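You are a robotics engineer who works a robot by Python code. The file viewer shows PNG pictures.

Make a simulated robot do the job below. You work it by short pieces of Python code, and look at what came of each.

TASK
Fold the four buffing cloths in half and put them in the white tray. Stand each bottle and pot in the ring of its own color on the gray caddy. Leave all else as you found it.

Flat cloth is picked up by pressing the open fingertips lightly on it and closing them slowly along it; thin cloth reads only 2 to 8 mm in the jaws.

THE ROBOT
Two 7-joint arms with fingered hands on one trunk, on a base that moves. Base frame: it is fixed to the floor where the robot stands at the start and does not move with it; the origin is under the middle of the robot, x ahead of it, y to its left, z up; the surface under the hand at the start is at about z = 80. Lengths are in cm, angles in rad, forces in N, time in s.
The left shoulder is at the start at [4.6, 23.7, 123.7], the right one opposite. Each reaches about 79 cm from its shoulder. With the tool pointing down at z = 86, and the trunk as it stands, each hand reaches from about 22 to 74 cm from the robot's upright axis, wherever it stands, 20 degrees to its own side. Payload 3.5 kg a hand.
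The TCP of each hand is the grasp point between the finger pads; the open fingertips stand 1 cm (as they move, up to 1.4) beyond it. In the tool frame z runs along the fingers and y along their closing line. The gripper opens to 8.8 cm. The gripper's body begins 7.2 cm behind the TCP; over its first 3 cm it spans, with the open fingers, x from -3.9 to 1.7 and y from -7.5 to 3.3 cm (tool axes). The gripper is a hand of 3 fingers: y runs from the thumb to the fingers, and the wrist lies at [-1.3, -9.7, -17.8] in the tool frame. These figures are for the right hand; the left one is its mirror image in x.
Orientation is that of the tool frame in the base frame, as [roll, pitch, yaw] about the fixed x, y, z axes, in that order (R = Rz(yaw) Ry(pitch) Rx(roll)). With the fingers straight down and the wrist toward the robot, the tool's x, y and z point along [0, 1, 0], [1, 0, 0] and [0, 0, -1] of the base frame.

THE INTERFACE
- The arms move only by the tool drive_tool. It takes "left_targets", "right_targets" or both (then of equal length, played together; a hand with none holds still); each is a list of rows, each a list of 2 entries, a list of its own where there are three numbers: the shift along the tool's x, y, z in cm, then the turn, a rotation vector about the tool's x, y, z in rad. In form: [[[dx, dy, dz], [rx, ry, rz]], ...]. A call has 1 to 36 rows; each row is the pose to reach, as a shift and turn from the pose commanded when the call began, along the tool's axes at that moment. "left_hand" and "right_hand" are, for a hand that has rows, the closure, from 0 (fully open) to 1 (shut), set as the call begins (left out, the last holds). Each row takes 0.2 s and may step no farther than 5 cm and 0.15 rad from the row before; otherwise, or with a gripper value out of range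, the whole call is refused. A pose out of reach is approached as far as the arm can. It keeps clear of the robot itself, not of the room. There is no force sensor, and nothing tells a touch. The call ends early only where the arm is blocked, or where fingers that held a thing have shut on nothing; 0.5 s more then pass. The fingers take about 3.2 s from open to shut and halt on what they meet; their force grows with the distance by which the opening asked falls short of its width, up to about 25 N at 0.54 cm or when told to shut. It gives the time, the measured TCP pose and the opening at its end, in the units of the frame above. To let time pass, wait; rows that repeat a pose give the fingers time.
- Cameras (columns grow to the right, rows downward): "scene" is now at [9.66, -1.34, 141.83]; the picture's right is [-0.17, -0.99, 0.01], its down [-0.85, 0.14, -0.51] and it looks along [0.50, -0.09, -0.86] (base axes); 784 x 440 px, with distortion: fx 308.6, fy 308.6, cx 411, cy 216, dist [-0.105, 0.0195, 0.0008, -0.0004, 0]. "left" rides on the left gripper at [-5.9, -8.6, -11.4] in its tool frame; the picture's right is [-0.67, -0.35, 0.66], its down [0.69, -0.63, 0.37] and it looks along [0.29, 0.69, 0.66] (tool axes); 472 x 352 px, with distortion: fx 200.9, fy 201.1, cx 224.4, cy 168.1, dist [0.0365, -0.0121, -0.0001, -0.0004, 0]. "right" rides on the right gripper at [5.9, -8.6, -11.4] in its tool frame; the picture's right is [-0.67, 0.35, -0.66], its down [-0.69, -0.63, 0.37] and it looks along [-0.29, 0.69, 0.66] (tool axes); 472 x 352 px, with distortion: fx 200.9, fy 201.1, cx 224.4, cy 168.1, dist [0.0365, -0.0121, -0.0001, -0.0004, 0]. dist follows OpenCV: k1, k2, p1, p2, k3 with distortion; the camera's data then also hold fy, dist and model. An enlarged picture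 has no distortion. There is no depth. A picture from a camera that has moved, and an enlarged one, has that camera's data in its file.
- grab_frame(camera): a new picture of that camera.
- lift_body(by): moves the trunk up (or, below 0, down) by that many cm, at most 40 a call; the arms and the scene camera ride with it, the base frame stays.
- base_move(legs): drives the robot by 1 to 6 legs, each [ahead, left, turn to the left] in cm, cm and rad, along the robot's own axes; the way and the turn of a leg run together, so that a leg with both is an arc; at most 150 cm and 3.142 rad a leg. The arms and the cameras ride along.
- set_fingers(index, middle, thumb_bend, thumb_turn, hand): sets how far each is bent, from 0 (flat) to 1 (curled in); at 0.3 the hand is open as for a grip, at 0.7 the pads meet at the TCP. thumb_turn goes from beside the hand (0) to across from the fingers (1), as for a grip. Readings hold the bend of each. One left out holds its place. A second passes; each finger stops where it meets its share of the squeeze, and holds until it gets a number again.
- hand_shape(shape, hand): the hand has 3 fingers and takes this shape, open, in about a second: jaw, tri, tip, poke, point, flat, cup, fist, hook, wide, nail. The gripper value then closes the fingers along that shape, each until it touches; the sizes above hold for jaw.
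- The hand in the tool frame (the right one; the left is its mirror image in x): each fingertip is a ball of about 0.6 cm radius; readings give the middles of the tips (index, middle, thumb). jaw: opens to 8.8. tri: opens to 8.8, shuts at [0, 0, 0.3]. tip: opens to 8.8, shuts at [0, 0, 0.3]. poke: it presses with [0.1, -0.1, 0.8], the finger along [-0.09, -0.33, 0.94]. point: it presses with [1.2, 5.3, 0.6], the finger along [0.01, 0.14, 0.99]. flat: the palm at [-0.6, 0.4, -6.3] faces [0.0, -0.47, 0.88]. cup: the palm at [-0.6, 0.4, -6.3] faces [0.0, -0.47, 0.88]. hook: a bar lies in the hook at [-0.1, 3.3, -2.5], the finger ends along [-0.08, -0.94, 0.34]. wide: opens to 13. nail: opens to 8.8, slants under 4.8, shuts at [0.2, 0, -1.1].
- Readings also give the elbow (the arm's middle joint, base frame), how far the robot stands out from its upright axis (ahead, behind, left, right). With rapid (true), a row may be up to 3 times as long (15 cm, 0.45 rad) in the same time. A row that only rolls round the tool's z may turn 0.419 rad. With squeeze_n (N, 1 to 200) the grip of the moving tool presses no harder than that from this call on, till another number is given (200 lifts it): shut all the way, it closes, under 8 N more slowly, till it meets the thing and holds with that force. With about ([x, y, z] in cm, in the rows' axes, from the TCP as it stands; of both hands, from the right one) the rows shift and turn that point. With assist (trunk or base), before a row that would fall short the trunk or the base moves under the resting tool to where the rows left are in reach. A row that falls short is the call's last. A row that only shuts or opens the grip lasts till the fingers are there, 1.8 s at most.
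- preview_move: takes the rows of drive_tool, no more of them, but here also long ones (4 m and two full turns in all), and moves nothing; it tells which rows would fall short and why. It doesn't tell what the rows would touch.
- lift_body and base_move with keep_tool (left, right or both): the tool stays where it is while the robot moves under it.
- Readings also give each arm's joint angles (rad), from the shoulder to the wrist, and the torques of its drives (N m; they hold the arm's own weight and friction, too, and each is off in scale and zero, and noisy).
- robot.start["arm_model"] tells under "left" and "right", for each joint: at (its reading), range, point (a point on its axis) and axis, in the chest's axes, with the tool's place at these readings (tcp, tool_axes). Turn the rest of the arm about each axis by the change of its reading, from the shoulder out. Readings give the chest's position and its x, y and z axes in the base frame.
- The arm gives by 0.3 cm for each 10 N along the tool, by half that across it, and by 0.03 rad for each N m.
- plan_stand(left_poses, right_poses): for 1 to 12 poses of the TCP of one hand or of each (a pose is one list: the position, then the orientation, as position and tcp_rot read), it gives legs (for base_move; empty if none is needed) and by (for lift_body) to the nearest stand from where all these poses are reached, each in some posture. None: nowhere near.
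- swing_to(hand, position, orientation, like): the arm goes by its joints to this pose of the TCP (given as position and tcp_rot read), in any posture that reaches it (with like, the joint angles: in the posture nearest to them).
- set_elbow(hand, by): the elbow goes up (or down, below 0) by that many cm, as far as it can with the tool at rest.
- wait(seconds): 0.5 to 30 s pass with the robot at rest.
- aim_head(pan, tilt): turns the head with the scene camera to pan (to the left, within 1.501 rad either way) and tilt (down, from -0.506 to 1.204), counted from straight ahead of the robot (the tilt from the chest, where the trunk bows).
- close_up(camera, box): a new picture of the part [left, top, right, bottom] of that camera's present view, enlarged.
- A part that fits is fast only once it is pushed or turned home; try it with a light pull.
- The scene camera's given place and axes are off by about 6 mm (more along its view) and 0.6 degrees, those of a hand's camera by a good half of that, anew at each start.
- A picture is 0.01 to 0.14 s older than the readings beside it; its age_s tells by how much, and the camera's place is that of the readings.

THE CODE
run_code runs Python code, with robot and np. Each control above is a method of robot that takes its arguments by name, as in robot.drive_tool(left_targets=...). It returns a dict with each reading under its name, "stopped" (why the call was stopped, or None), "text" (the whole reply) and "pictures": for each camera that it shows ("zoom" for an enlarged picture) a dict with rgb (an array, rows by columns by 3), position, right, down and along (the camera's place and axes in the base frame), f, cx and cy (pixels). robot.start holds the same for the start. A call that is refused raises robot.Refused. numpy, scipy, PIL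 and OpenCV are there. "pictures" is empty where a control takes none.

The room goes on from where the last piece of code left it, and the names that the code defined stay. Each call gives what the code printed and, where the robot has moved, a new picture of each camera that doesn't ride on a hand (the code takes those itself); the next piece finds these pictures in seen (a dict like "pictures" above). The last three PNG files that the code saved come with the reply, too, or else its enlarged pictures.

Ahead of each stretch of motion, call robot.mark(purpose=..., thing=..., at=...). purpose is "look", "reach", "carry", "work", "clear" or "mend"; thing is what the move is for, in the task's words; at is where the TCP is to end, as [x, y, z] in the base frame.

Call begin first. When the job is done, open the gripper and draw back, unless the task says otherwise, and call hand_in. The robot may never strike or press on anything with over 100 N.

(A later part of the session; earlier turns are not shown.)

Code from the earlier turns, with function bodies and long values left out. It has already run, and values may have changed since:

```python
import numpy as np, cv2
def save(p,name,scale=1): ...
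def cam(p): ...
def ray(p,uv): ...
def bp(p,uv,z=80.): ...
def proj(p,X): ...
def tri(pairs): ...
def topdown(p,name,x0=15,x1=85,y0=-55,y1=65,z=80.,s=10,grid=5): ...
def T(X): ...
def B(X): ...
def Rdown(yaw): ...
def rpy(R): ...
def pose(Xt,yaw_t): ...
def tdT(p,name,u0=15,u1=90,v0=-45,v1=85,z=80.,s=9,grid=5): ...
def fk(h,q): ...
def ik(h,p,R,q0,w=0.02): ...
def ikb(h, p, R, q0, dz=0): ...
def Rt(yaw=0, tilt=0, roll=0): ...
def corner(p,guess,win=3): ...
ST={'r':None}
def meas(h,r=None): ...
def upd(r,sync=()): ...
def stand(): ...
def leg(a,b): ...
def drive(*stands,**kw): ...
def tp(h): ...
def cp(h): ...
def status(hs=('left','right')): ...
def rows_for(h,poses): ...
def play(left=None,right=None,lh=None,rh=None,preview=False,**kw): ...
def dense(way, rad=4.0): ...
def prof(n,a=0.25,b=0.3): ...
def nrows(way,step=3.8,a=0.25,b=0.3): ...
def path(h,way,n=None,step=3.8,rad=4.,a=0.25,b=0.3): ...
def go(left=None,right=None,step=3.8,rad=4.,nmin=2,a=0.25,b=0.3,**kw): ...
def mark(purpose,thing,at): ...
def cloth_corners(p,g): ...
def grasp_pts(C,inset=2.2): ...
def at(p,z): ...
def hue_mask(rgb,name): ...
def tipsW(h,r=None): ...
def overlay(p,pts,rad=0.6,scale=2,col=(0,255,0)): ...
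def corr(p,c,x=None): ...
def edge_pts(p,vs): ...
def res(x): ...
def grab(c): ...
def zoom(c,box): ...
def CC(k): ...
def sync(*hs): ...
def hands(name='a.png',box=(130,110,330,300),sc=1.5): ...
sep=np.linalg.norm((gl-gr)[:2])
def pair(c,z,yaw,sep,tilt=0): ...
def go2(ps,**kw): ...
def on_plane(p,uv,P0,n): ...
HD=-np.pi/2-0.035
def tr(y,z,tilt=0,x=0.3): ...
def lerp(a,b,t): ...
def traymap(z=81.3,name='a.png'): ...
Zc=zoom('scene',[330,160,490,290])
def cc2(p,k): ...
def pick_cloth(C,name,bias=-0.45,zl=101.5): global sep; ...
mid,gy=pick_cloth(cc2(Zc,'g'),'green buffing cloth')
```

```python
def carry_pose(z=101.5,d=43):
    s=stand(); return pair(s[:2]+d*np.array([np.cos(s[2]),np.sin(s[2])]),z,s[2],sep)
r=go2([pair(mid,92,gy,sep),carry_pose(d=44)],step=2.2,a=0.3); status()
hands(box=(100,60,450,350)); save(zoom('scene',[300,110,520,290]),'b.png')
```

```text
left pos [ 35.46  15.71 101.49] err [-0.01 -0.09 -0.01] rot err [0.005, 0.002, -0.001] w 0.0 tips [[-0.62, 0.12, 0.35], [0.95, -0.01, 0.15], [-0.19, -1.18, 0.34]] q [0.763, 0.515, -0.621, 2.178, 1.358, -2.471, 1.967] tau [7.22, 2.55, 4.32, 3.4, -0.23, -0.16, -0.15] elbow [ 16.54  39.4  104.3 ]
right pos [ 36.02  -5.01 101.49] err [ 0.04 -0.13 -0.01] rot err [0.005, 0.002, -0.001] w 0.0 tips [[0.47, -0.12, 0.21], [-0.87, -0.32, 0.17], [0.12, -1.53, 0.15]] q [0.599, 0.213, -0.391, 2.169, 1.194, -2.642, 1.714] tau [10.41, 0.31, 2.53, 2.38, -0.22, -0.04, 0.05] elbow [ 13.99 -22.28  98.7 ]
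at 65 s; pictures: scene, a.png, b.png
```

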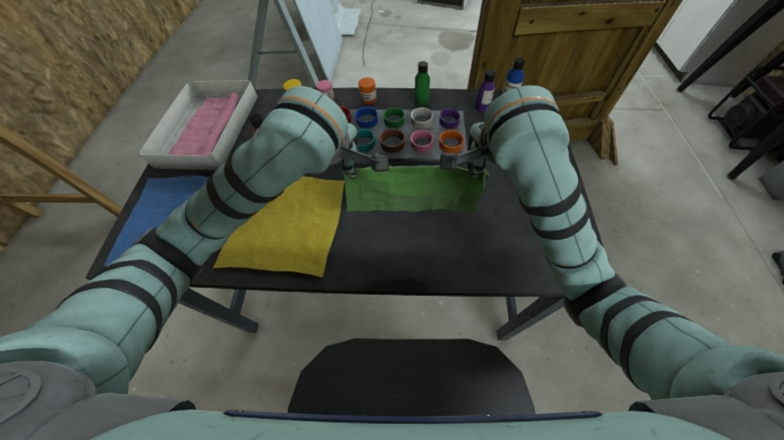

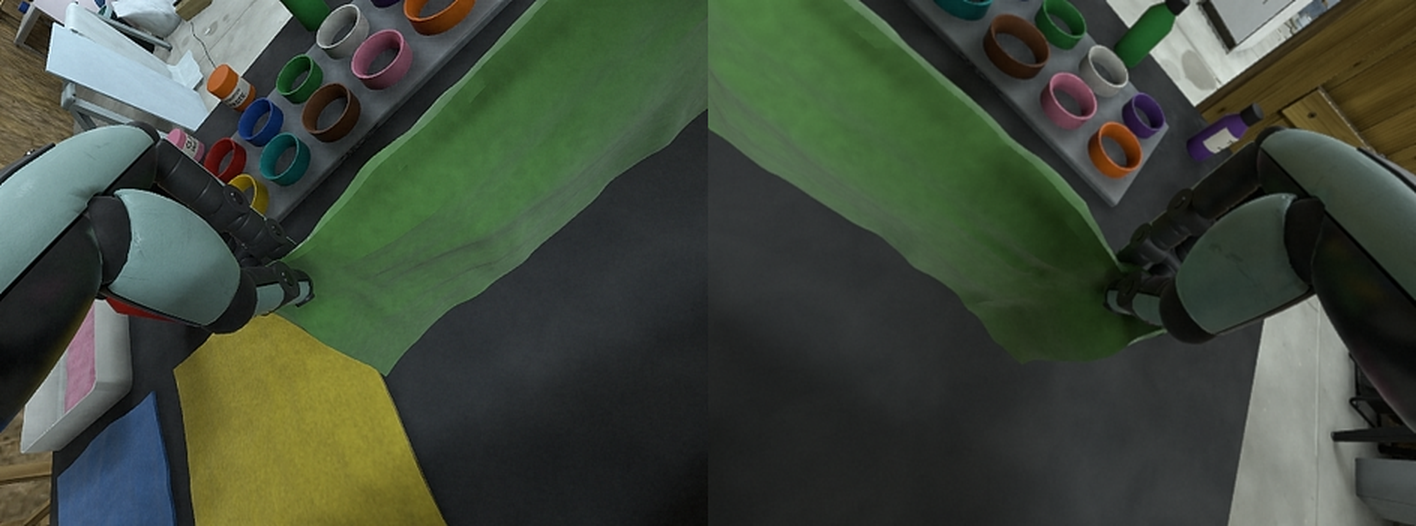

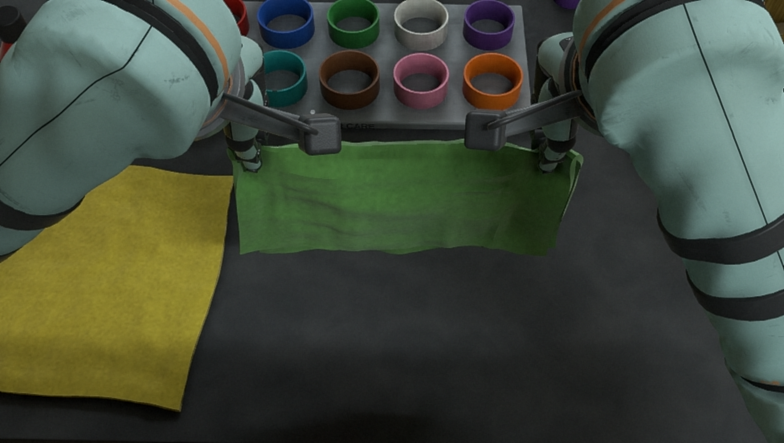

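```python
mark('carry','green buffing cloth to the white tray',[57.5,69,101.5])
drive([-10,78,0],[22,110,-np.pi/2],[68.8,113,HD]); status()
hands('a.png',box=(100,60,450,350)); save(zoom('scene',[325,140,515,275]),'b.png',1.5)
```

```text
legs [[-0.83, 73.63, -0.02], [0.0, 50.27, -1.57], [-3.82, 46.74, -0.03]] stand [ 70.73 113.53  -1.62] took 11.1
left pos [ 78.78  69.32 101.51] err [0. 0. 0.] rot err [0.0, 0.0, 0.0] w 0.0 tips [[-0.58, 0.22, 0.35], [1.01, -0.18, 0.02], [-0.49, -1.13, 0.33]] q [0.764, 0.515, -0.621, 2.178, 1.358, -2.471, 1.967] tau [6.56, 3.75, 4.8, 4.04, -0.11, -0.29, -0.18] elbow [103.95  86.53 104.3 ]
right pos [ 58.13  70.2  101.42] err [0. 0. 0.] rot err [0.0, 0.0, 0.0] w 0.0 tips [[0.47, -0.12, 0.21], [-0.97, -0.13, 0.41], [-0.14, -1.29, 0.19]] q [0.599, 0.215, -0.391, 2.168, 1.192, -2.639, 1.712] tau [10.86, 0.51, 2.29, 2.79, -0.25, -0.1, 0.09] elbow [42.59 93.34 98.7 ]
at 76 s; pictures: scene, a.png, b.png
```

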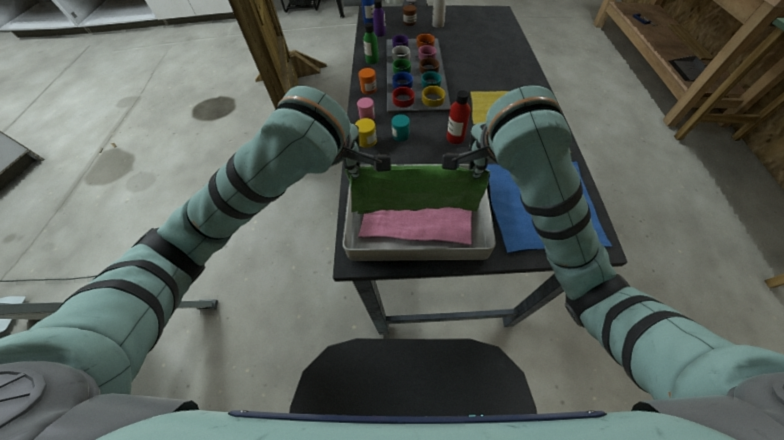

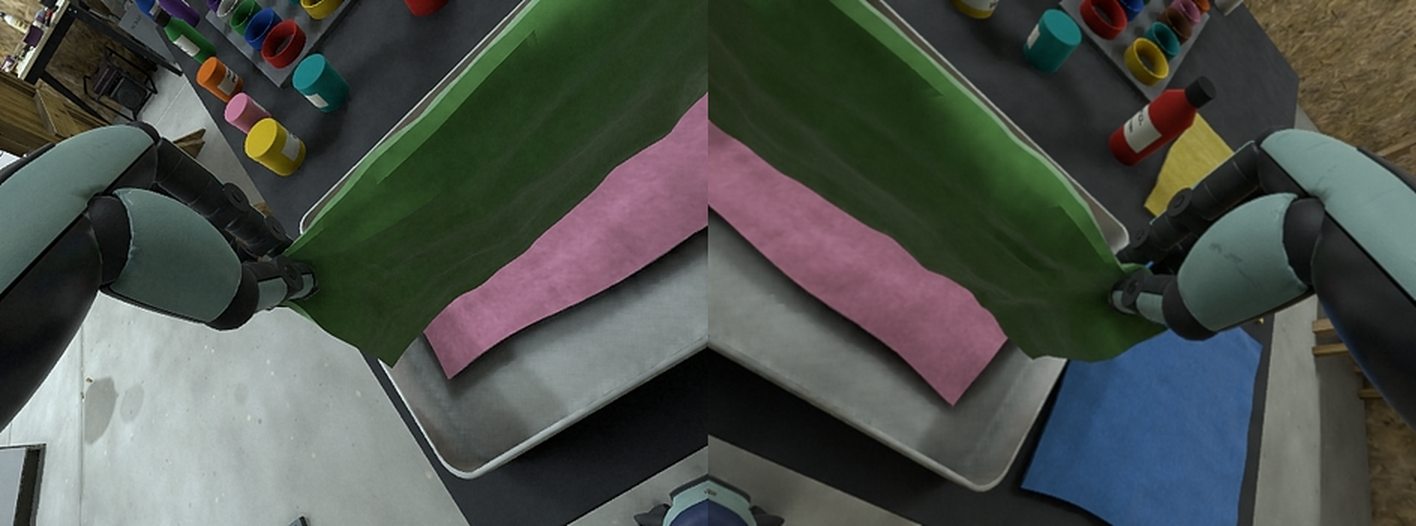

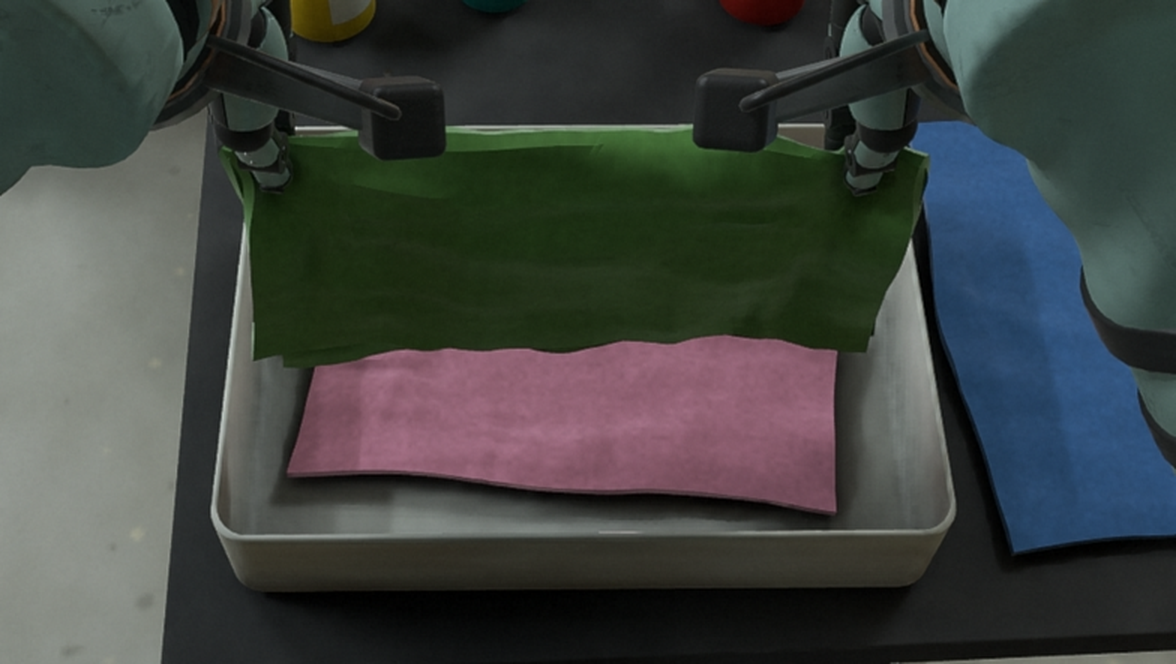

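```python
sync()
way=[tr(-7.0,95.5),tr(-7.0,92.0),tr(-3.2,89.3,-0.1),tr(0.6,86.3,-0.2),tr(3.6,83.5,-0.28)]
mark('carry','green buffing cloth into the white tray',way[-1][1][0])
r=go2(way,step=1.3,rad=2); status()
hands(box=(100,60,450,350)); save(zoom('scene',[325,140,515,275]),'b.png',1.5)
```

```text
left pos [78.12 63.07 83.51] err [0.1  0.02 0.01] rot err [-0.004, 0.0, -0.002] w 0.0 tips [[-0.58, 0.22, 0.35], [0.94, -0.33, 0.04], [-0.49, -1.13, 0.33]] q [0.773, 0.433, -0.808, 1.471, 1.031, -1.702, 1.426] tau [7.95, 2.61, 4.71, 4.59, -0.04, -0.07, -0.16] elbow [101.23  86.57 103.2 ]
right pos [57.5  63.75 83.58] err [0.16 0.02 0.08] rot err [-0.007, 0.005, -0.001] w 0.0 tips [[0.5, -0.16, 0.18], [-0.97, -0.13, 0.41], [-0.12, -1.3, 0.26]] q [0.674, 0.346, -0.614, 1.471, 0.935, -1.772, 1.265] tau [12.5, 2.66, 4.07, 3.26, -0.13, 0.04, 0.04] elbow [ 39.65  91.65 100.7 ]
at 81 s; pictures: scene, a.png, b.png
```

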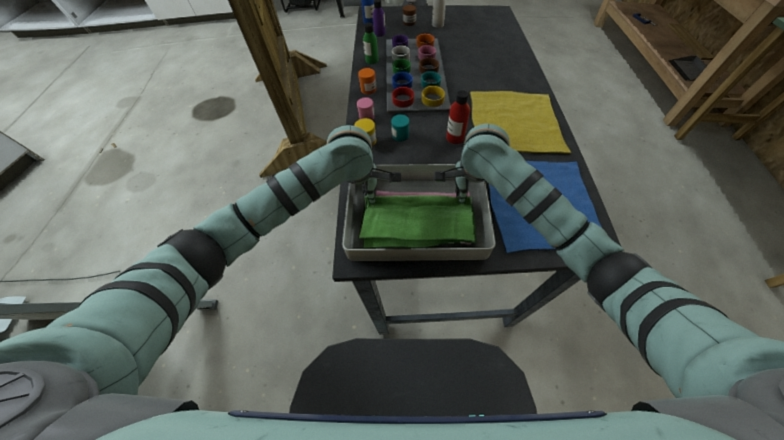

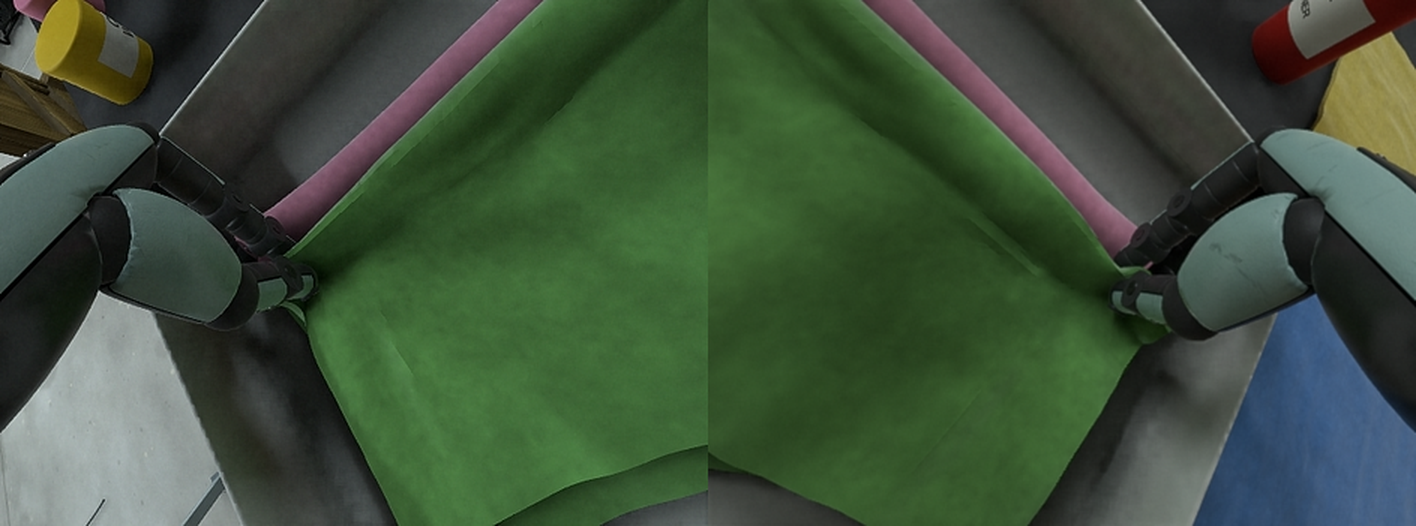

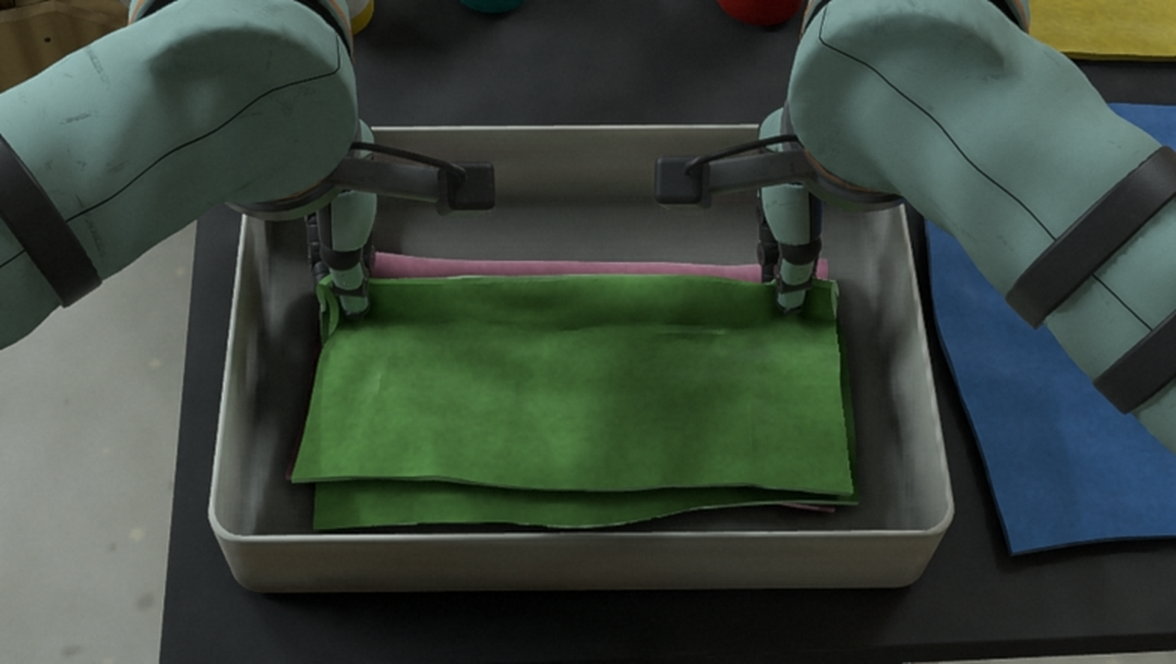

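```python
def release(y,z,tilt,name,x=0.3,dy=0.2):
    mark('clear',name,tr(0,96)[1][0])
    e=tr(y,z,tilt,x); e2=tr(y+dy,z+0.5,tilt,x); ts=[0,0,0,0.05,0.2,0.45,0.75,1.0]
    play([lerp(e[0],e2[0],t) for t in ts],[lerp(e[1],e2[1],t) for t in ts],lh=0.68,rh=0.68); status()
    if min(ST['r']['left_width'],ST['r']['right_width'])<2.0: print('not open'); return
    go2([tr(y,z+5,tilt*0.8,x),tr(0,96,0)],step=2.5); status()
release(3.6,83.5,-0.28,'green buffing cloth')
Zs,Lq,Rq=traymap(81.8); save(Zs,'b.png',1.5)
```

```text
left pos [78.12 62.84 84.  ] err [ 0.11 -0.01  0.  ] rot err [-0.002, 0.0, -0.002] w 2.81 tips [[-0.46, 2.01, 0.3], [0.9, 2.03, 0.4], [0.0, -2.11, 0.26]] q [0.78, 0.435, -0.801, 1.471, 1.044, -1.716, 1.426] tau [8.56, 2.46, 4.54, 4.66, -0.06, -0.07, -0.1] elbow [101.28  86.38 103.4 ]
right pos [57.51 63.56 84.09] err [0.17 0.03 0.09] rot err [0.003, 0.005, -0.002] w 2.97 tips [[0.47, 2.09, 0.34], [-0.82, 1.93, 0.24], [0.01, -2.08, 0.19]] q [0.686, 0.342, -0.604, 1.468, 0.956, -1.796, 1.269] tau [12.71, 2.53, 4.05, 3.51, -0.14, 0.14, 0.08] elbow [ 39.73  91.36 100.9 ]
left pos [78.35 66.69 96.05] err [0.22 0.04 0.05] rot err [-0.001, 0.007, -0.003] w 2.81 tips [[-0.46, 2.01, 0.3], [0.9, 2.03, 0.4], [0.0, -2.11, 0.26]] q [0.754, 0.564, -0.752, 2.028, 1.073, -2.084, 1.778] tau [7.39, 2.74, 5.22, 3.98, -0.11, -0.19, -0.13] elbow [105.07  86.96 104.5 ]
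right pos [57.65 67.39 96.05] err [0.19 0.05 0.05] rot err [-0.002, 0.002, -0.003] w 2.97 tips [[0.47, 2.09, 0.34], [-0.82, 1.93, 0.24], [0.01, -2.08, 0.19]] q [0.611, 0.417, -0.55, 2.026, 0.976, -2.147, 1.546] tau [11.39, 1.84, 4.18, 2.97, -0.17, 0.02, 0.02] elbow [ 37.18  93.32 100.3 ]
at 86 s; pictures: scene, t.png, a.png, b.png
```

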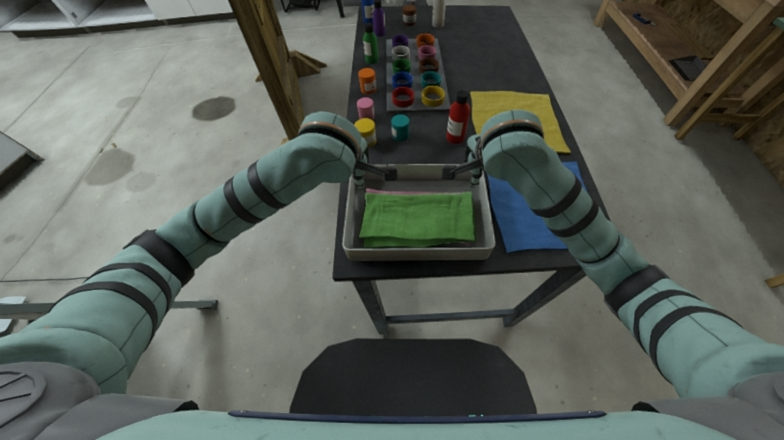

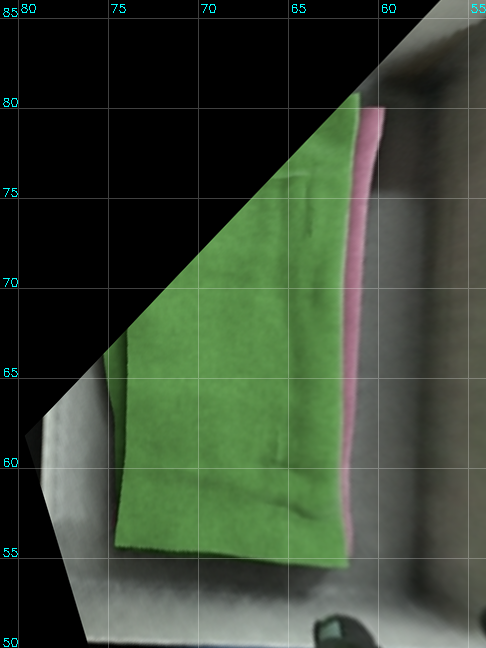

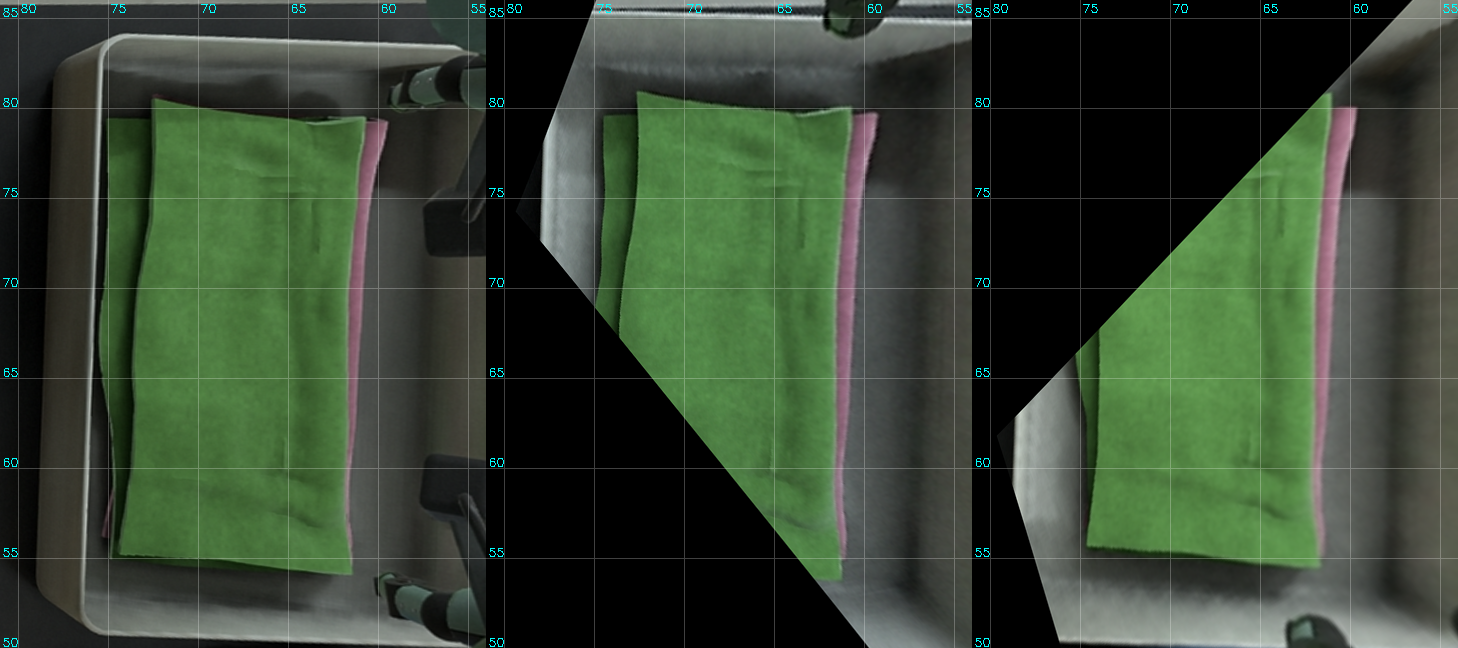

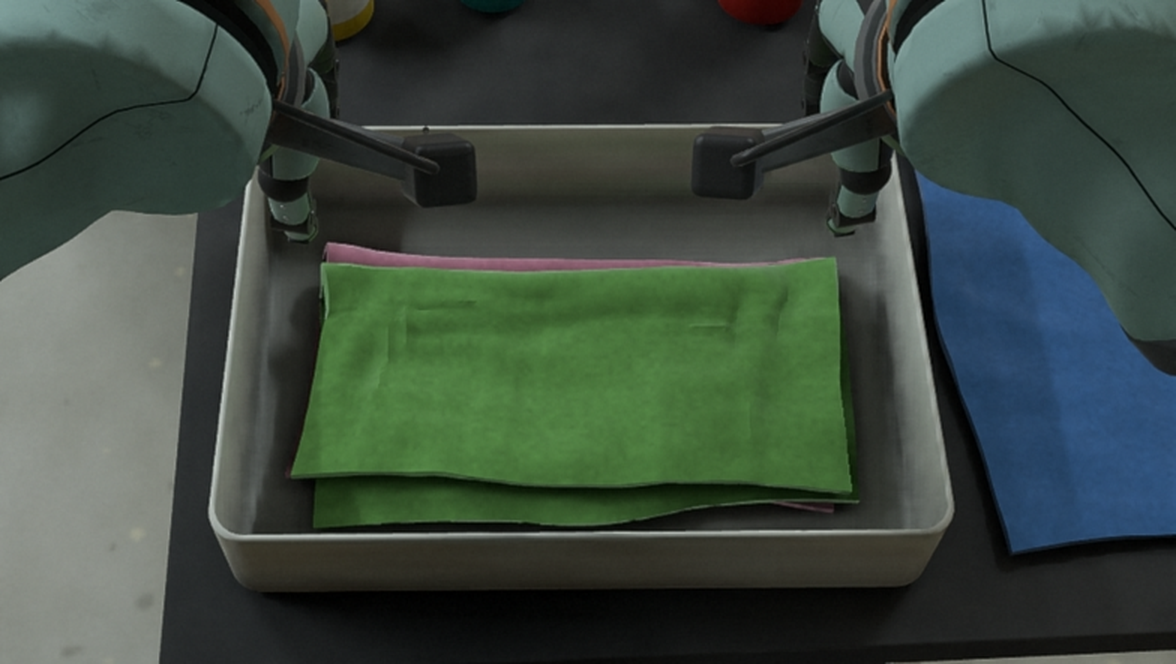

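```python
mark('reach','yellow buffing cloth',[36,25.5,81])
drive([22,111,-np.pi/2],[-10,78,0],[-8.5,37,-0.02]); status()
Zc=zoom('scene',[330,160,490,290]); save(Zc,'a.png',1.5)
print(cc2(Zc,'y')); print(CC('y'))
```

```text
legs [[3.77, -48.66, 0.05], [0.79, -51.05, 1.57], [1.91, -40.98, -0.02]] stand [-9.22 35.19 -0.01] took 9.4
left pos [37.57 44.92 96.04] err [0. 0. 0.] rot err [0.0, 0.0, 0.0] w 2.81 tips [[-0.46, 2.01, 0.3], [0.9, 2.03, 0.4], [0.0, -2.11, 0.26]] q [0.756, 0.562, -0.752, 2.026, 1.075, -2.084, 1.778] tau [6.93, 3.48, 5.19, 4.26, -0.16, -0.19, -0.14] elbow [ 16.13  70.84 104.5 ]
right pos [37.75 24.23 96.04] err [0. 0. 0.] rot err [0.0, 0.0, 0.0] w 2.97 tips [[0.47, 2.09, 0.34], [-0.82, 1.93, 0.24], [0.01, -2.08, 0.19]] q [0.611, 0.415, -0.55, 2.026, 0.977, -2.149, 1.546] tau [10.62, 2.51, 4.06, 3.27, -0.23, 0.1, 0.09] elbow [ 12.73   2.77 100.3 ]
[[49.75 47.78 80.75]
 [48.5  22.49 80.75]
 [23.14 23.83 80.75]
 [24.17 48.81 80.75]]
[[49.38 47.77 80.81]
 [48.49 22.7  80.74]
 [23.13 24.09 80.77]
 [24.16 49.09 80.78]]
at 95 s; pictures: scene, a.png
```

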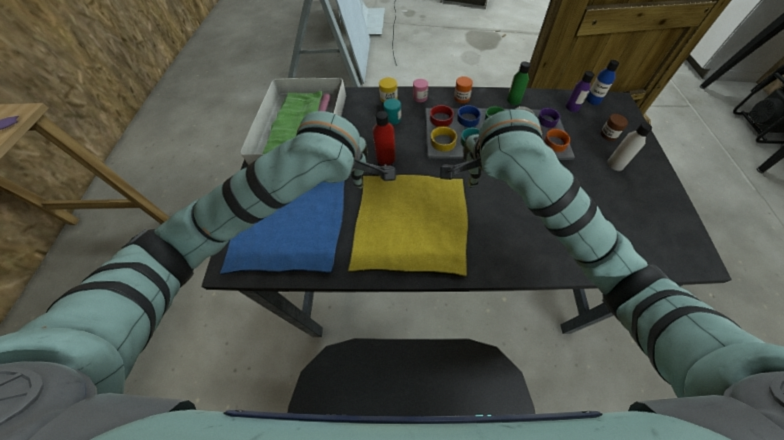

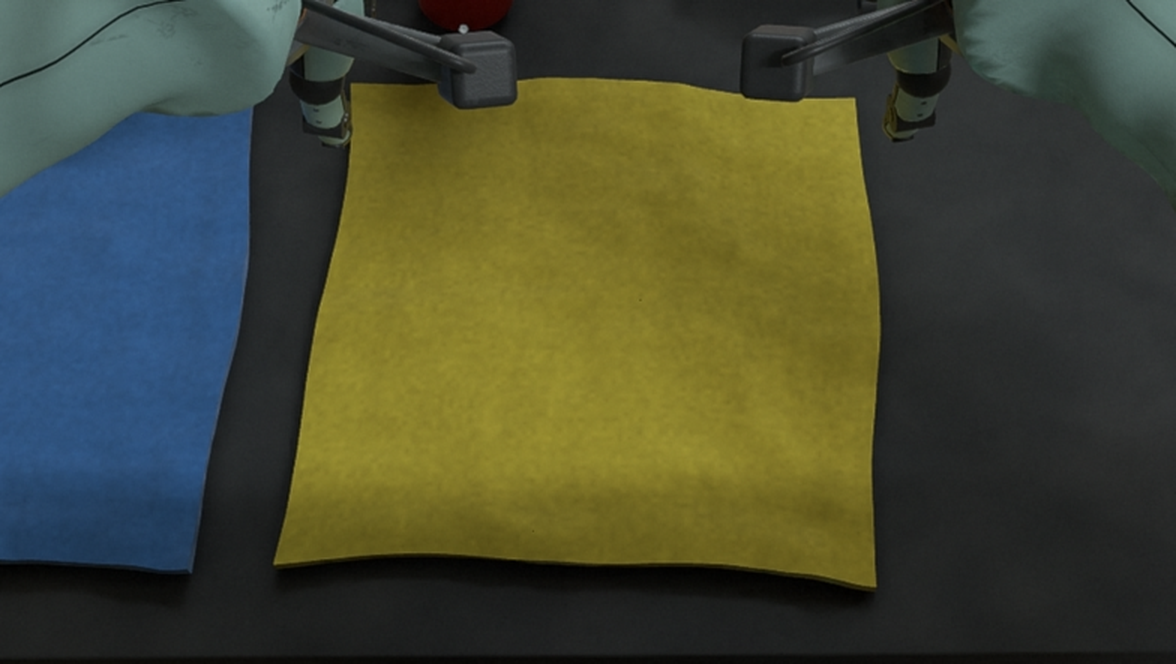

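```python
save(zoom('scene',[235,65,365,170]),'c.png',1.5)
C=cc2(Zc,'y'); C[[0,3],0]+=0.12; C[[1,2],0]-=0.08
mid,gy=pick_cloth(C,'yellow buffing cloth',bias=-0.25)
save(zoom('scene',[330,160,490,290]),'b.png')
```

```text
grasp [36.71 46.11 80.75] [35.61 25.37 80.75] -0.05325484552403951 20.766956388635382
left pos [36.66 46.19 81.26] err [-0.05  0.08  0.21] rot err [-0.004, -0.001, 0.003] w 5.18 tips [[-0.5, 3.28, 0.29], [0.86, 3.22, 0.32], [0.09, -3.37, 0.19]] q [0.581, 0.578, -0.953, 1.78, 0.609, -1.491, 1.545] tau [5.06, 2.85, 3.17, 3.76, 0.44, 0.08, -0.12] elbow [ 11.47  72.19 101.  ]
right pos [35.54 25.42 81.22] err [-0.07  0.04  0.17] rot err [-0.004, -0.001, 0.002] w 5.08 tips [[0.45, 3.27, 0.27], [-0.95, 3.23, 0.24], [-0.01, -3.22, 0.15]] q [0.463, 0.436, -0.822, 1.787, 0.522, -1.632, 1.534] tau [8.21, 1.08, 2.9, 2.64, 0.24, 0.15, 0.02] elbow [ 8.2   1.87 97.8 ]
left pos [36.68 46.07 81.32] err [-0.03 -0.04  0.29] rot err [-0.007, -0.001, 0.003] w 0.0 tips [[-0.5, 0.23, 0.4], [0.91, 0.34, 0.18], [0.0, -0.99, 0.15]] q [0.581, 0.576, -0.953, 1.782, 0.613, -1.491, 1.545] tau [3.93, 4.88, 2.27, 2.3, 0.45, -0.45, -0.24] elbow [ 11.49  72.09 101.  ]
right pos [35.67 25.51 81.27] err [0.06 0.14 0.24] rot err [-0.002, -0.001, 0.003] w 0.0 tips [[0.49, -0.21, 0.19], [-0.87, -0.11, 0.23], [0.15, -1.46, 0.19]] q [0.466, 0.435, -0.822, 1.784, 0.524, -1.63, 1.532] tau [6.11, 2.25, 2.43, 2.02, 0.29, -0.33, -0.01] elbow [ 8.27  1.99 97.8 ]
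at 102 s; pictures: scene, c.png, a.png, b.png
```

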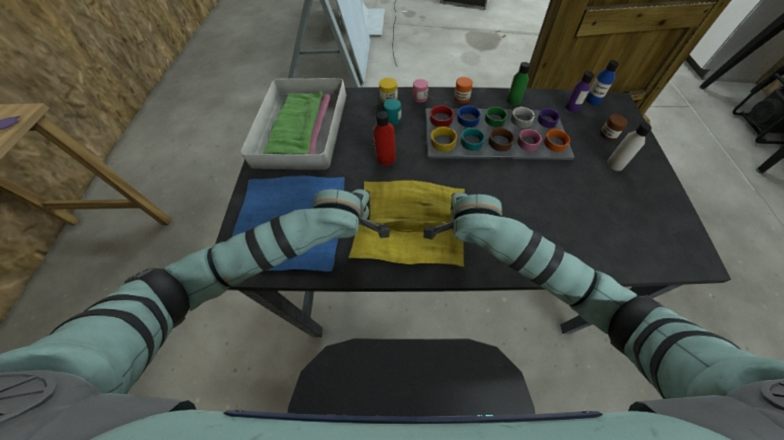

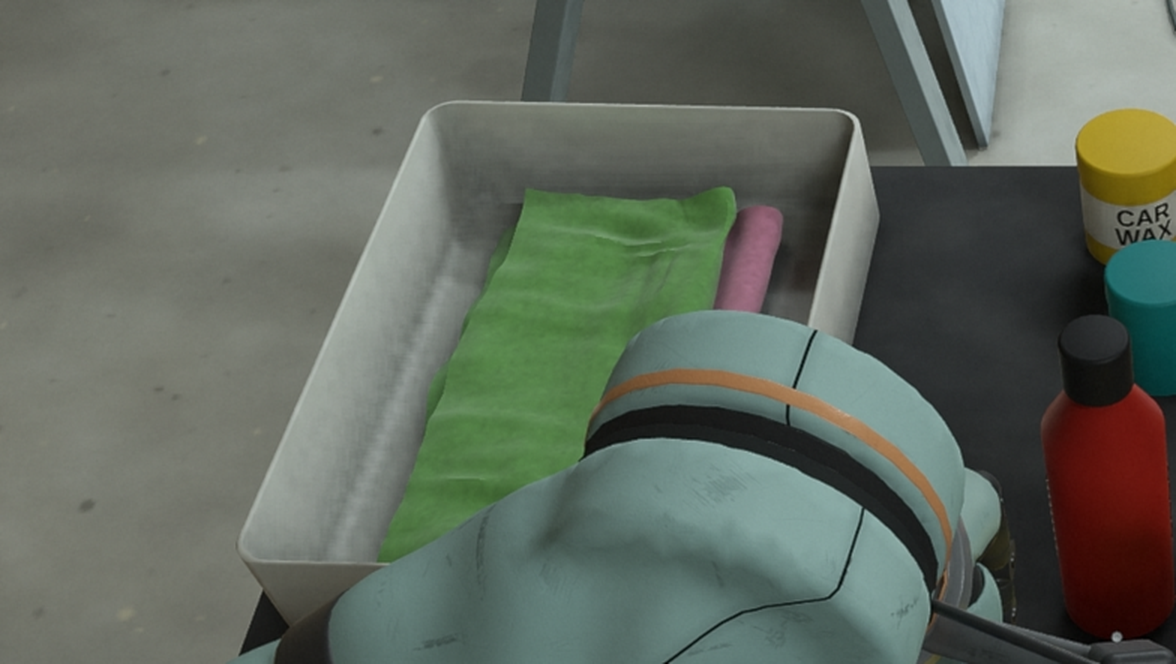

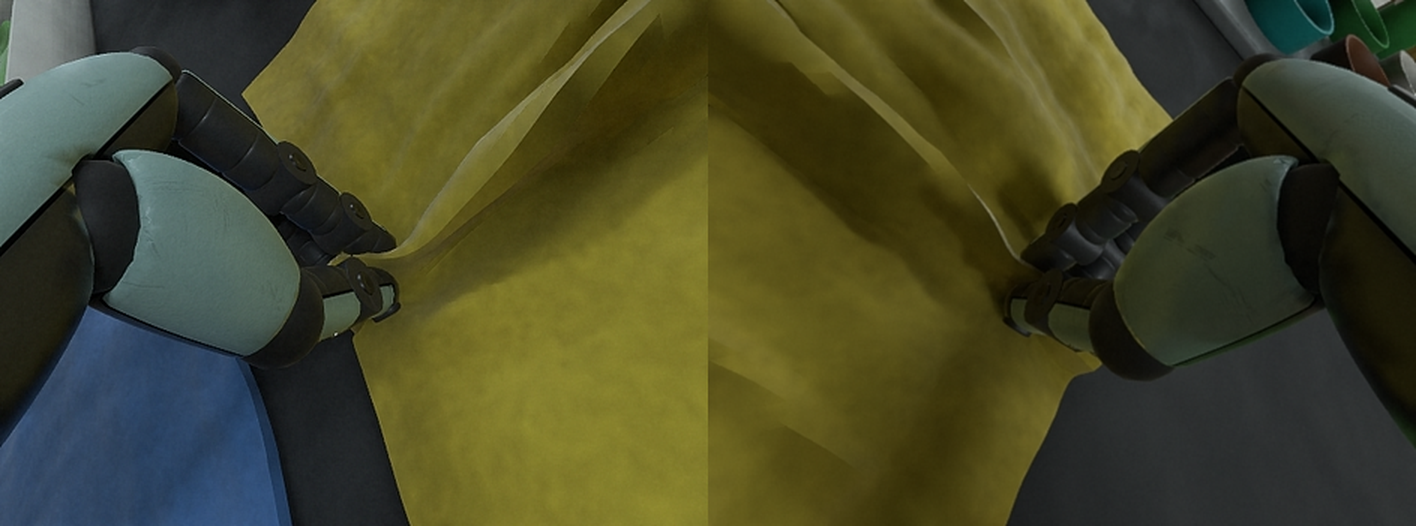

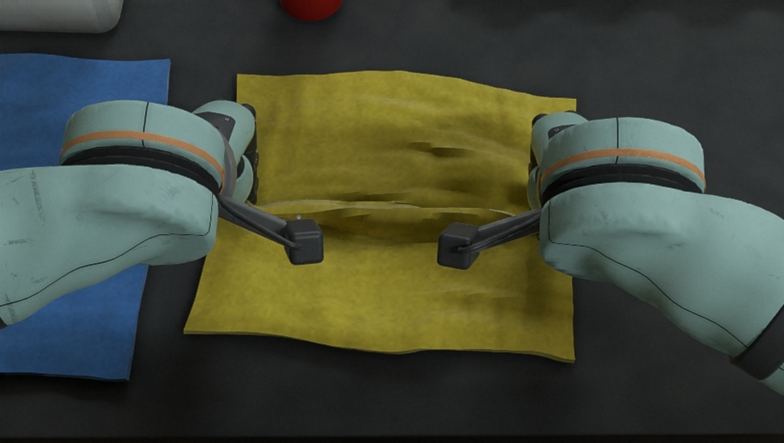

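```python
ZY=[zoom('scene',b) for b in ([360,65,490,175],[415,55,585,170],[540,50,680,180])]
mark('work','yellow buffing cloth',pair(mid,101.5,gy,sep)[1][0])
r=go2([pair(mid,91,gy,sep),carry_pose(d=45)],step=2.0,a=0.4); status()
hands(box=(100,60,450,350)); save(zoom('scene',[300,110,520,290]),'b.png')
```

```text
left pos [ 35.91  45.27 101.47] err [ 0.04  0.12 -0.03] rot err [-0.002, 0.0, -0.002] w 0.0 tips [[-0.66, 0.25, 0.37], [0.91, 0.34, 0.18], [-0.02, -0.89, 0.2]] q [0.84, 0.592, -0.698, 2.142, 1.339, -2.325, 1.95] tau [7.51, 3.81, 5.11, 3.5, -0.25, -0.44, -0.15] elbow [ 17.91  71.15 106.8 ]
right pos [ 35.71  24.53 101.45] err [ 0.03  0.14 -0.05] rot err [0.002, 0.002, -0.004] w 0.0 tips [[0.55, -0.07, 0.21], [-0.93, -0.17, 0.25], [0.15, -1.46, 0.19]] q [0.616, 0.241, -0.393, 2.142, 1.183, -2.599, 1.702] tau [10.85, 1.15, 2.9, 2.42, -0.48, -0.29, 0.03] elbow [12.91  7.51 99.2 ]
at 106 s; pictures: scene, a.png, b.png
```

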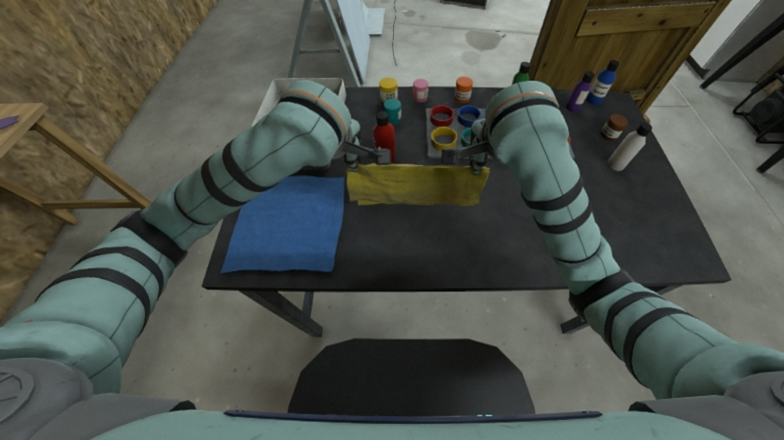

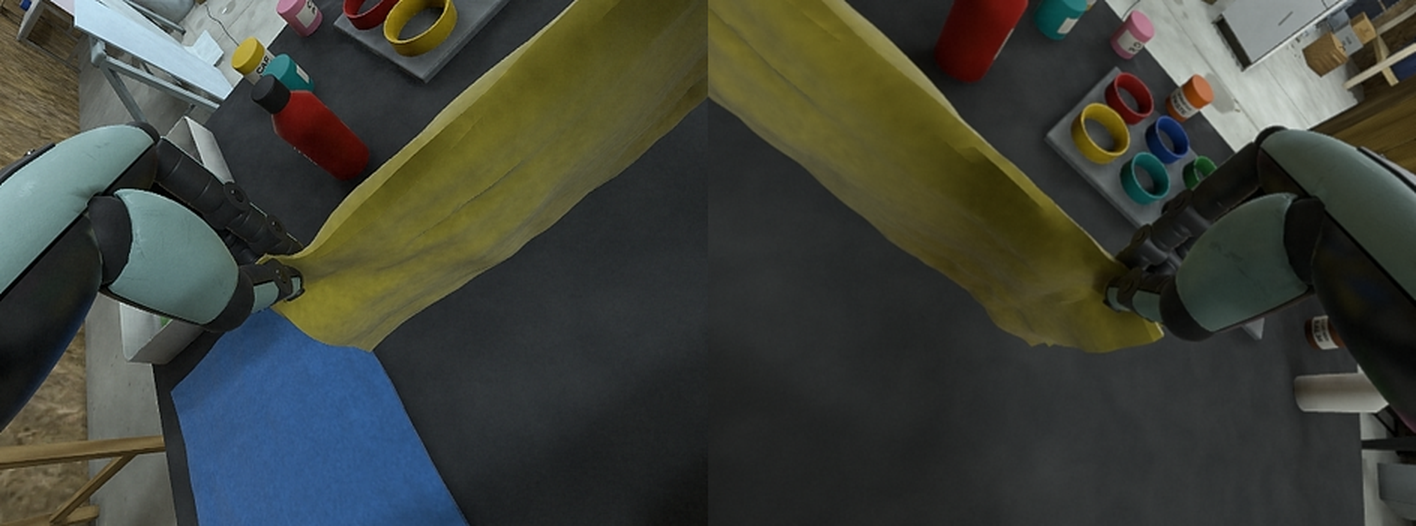

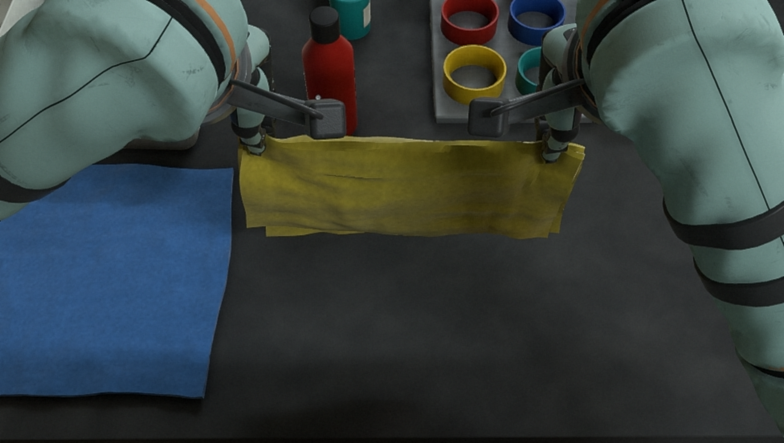

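```python
mark('carry','yellow buffing cloth to the white tray',[57.5,69,101.5])
drive([-10,78,0],[22,110,-np.pi/2],[68.5,113,HD]); status()
hands('a.png',box=(100,60,450,350)); save(zoom('scene',[325,140,515,275]),'b.png',1.5)
```

```text
legs [[-0.98, 42.81, 0.01], [0.0, 50.27, -1.57], [-3.81, 46.44, -0.03]] stand [ 68.83 116.08  -1.58] took 9.6
left pos [ 78.14  71.08 101.5 ] err [0. 0. 0.] rot err [0.0, 0.0, 0.0] w 0.0 tips [[-0.55, 0.45, 0.35], [0.81, 0.23, 0.15], [-0.25, -0.8, 0.2]] q [0.84, 0.592, -0.698, 2.143, 1.34, -2.327, 1.951] tau [6.77, 4.88, 5.58, 3.4, -0.37, -0.37, -0.24] elbow [104.26  89.02 106.8 ]
right pos [ 57.42  71.32 101.49] err [0. 0. 0.] rot err [0.0, 0.0, 0.0] w 0.0 tips [[0.55, -0.07, 0.21], [-0.91, -0.12, 0.23], [-0.14, -1.17, 0.2]] q [0.618, 0.237, -0.393, 2.143, 1.185, -2.608, 1.705] tau [11.01, 1.07, 2.9, 2.34, -0.45, -0.3, 0.06] elbow [40.72 94.04 99.2 ]
at 115 s; pictures: scene, a.png, b.png
```

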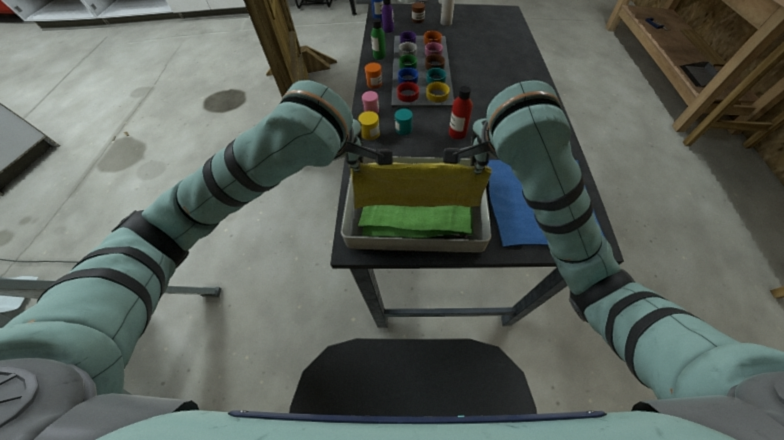

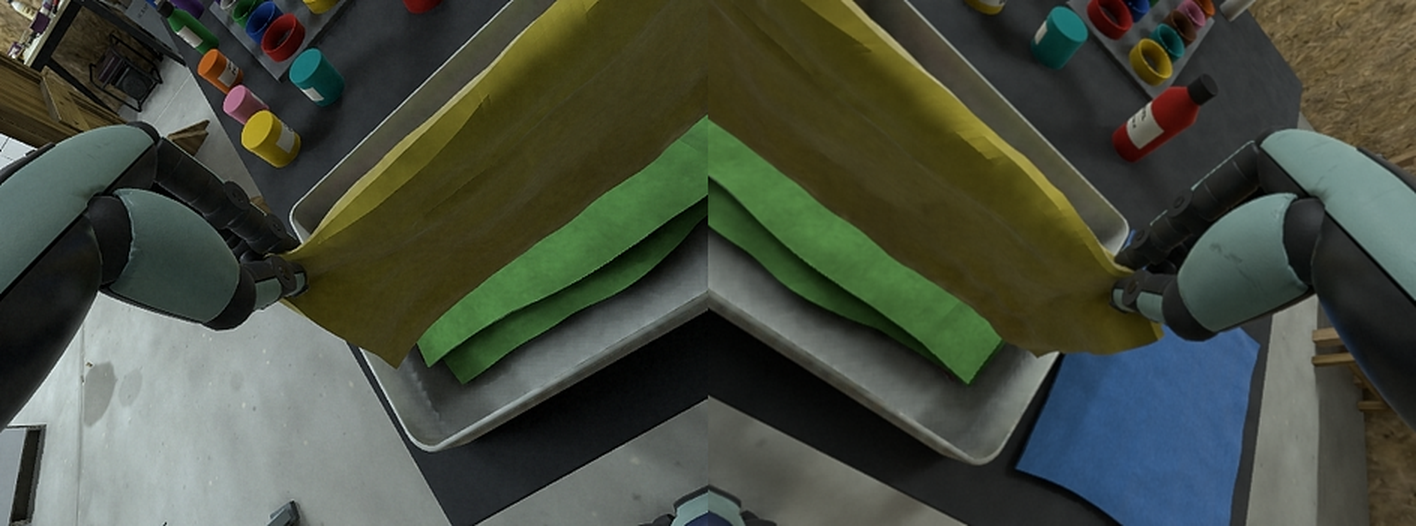

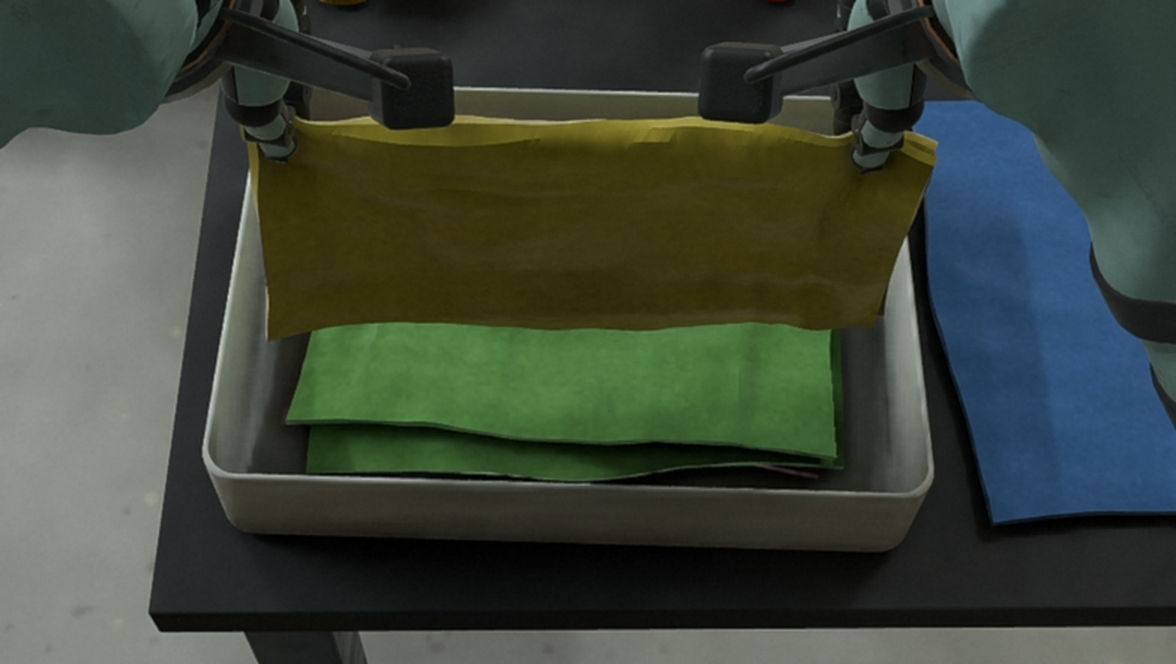

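```python
sync()
way=[tr(-5.3,96.5,x=0.4),tr(-5.2,93.2,x=0.4),tr(-1.4,90.6,-0.1,x=0.4),tr(2.4,87.7,-0.2,x=0.4),tr(5.4,85.0,-0.28,x=0.4)]
mark('carry','yellow buffing cloth into the white tray',way[-1][1][0])
r=go2(way,step=1.3,rad=2); status()
hands(box=(100,60,450,350)); save(zoom('scene',[325,140,515,275]),'b.png',1.5)
```

```text
left pos [78.21 61.25 85.02] err [0.11 0.   0.02] rot err [-0.004, -0.002, 0.003] w 0.0 tips [[-0.63, 0.35, 0.33], [0.81, 0.23, 0.15], [-0.25, -0.8, 0.2]] q [0.897, 0.41, -0.808, 1.276, 1.08, -1.606, 1.274] tau [9.02, 4.28, 4.45, 3.72, -0.39, -0.35, -0.27] elbow [ 98.54  87.56 105.8 ]
right pos [57.46 61.89 85.04] err [ 0.12 -0.04  0.04] rot err [-0.002, 0.003, -0.001] w 0.0 tips [[0.62, -0.2, 0.15], [-0.91, -0.12, 0.23], [-0.15, -1.33, 0.17]] q [0.782, 0.311, -0.585, 1.311, 0.948, -1.744, 1.236] tau [13.13, 4.54, 4.05, 3.16, -0.5, -0.25, -0.02] elbow [ 39.97  90.18 102.7 ]
at 120 s; pictures: scene, a.png, b.png
```

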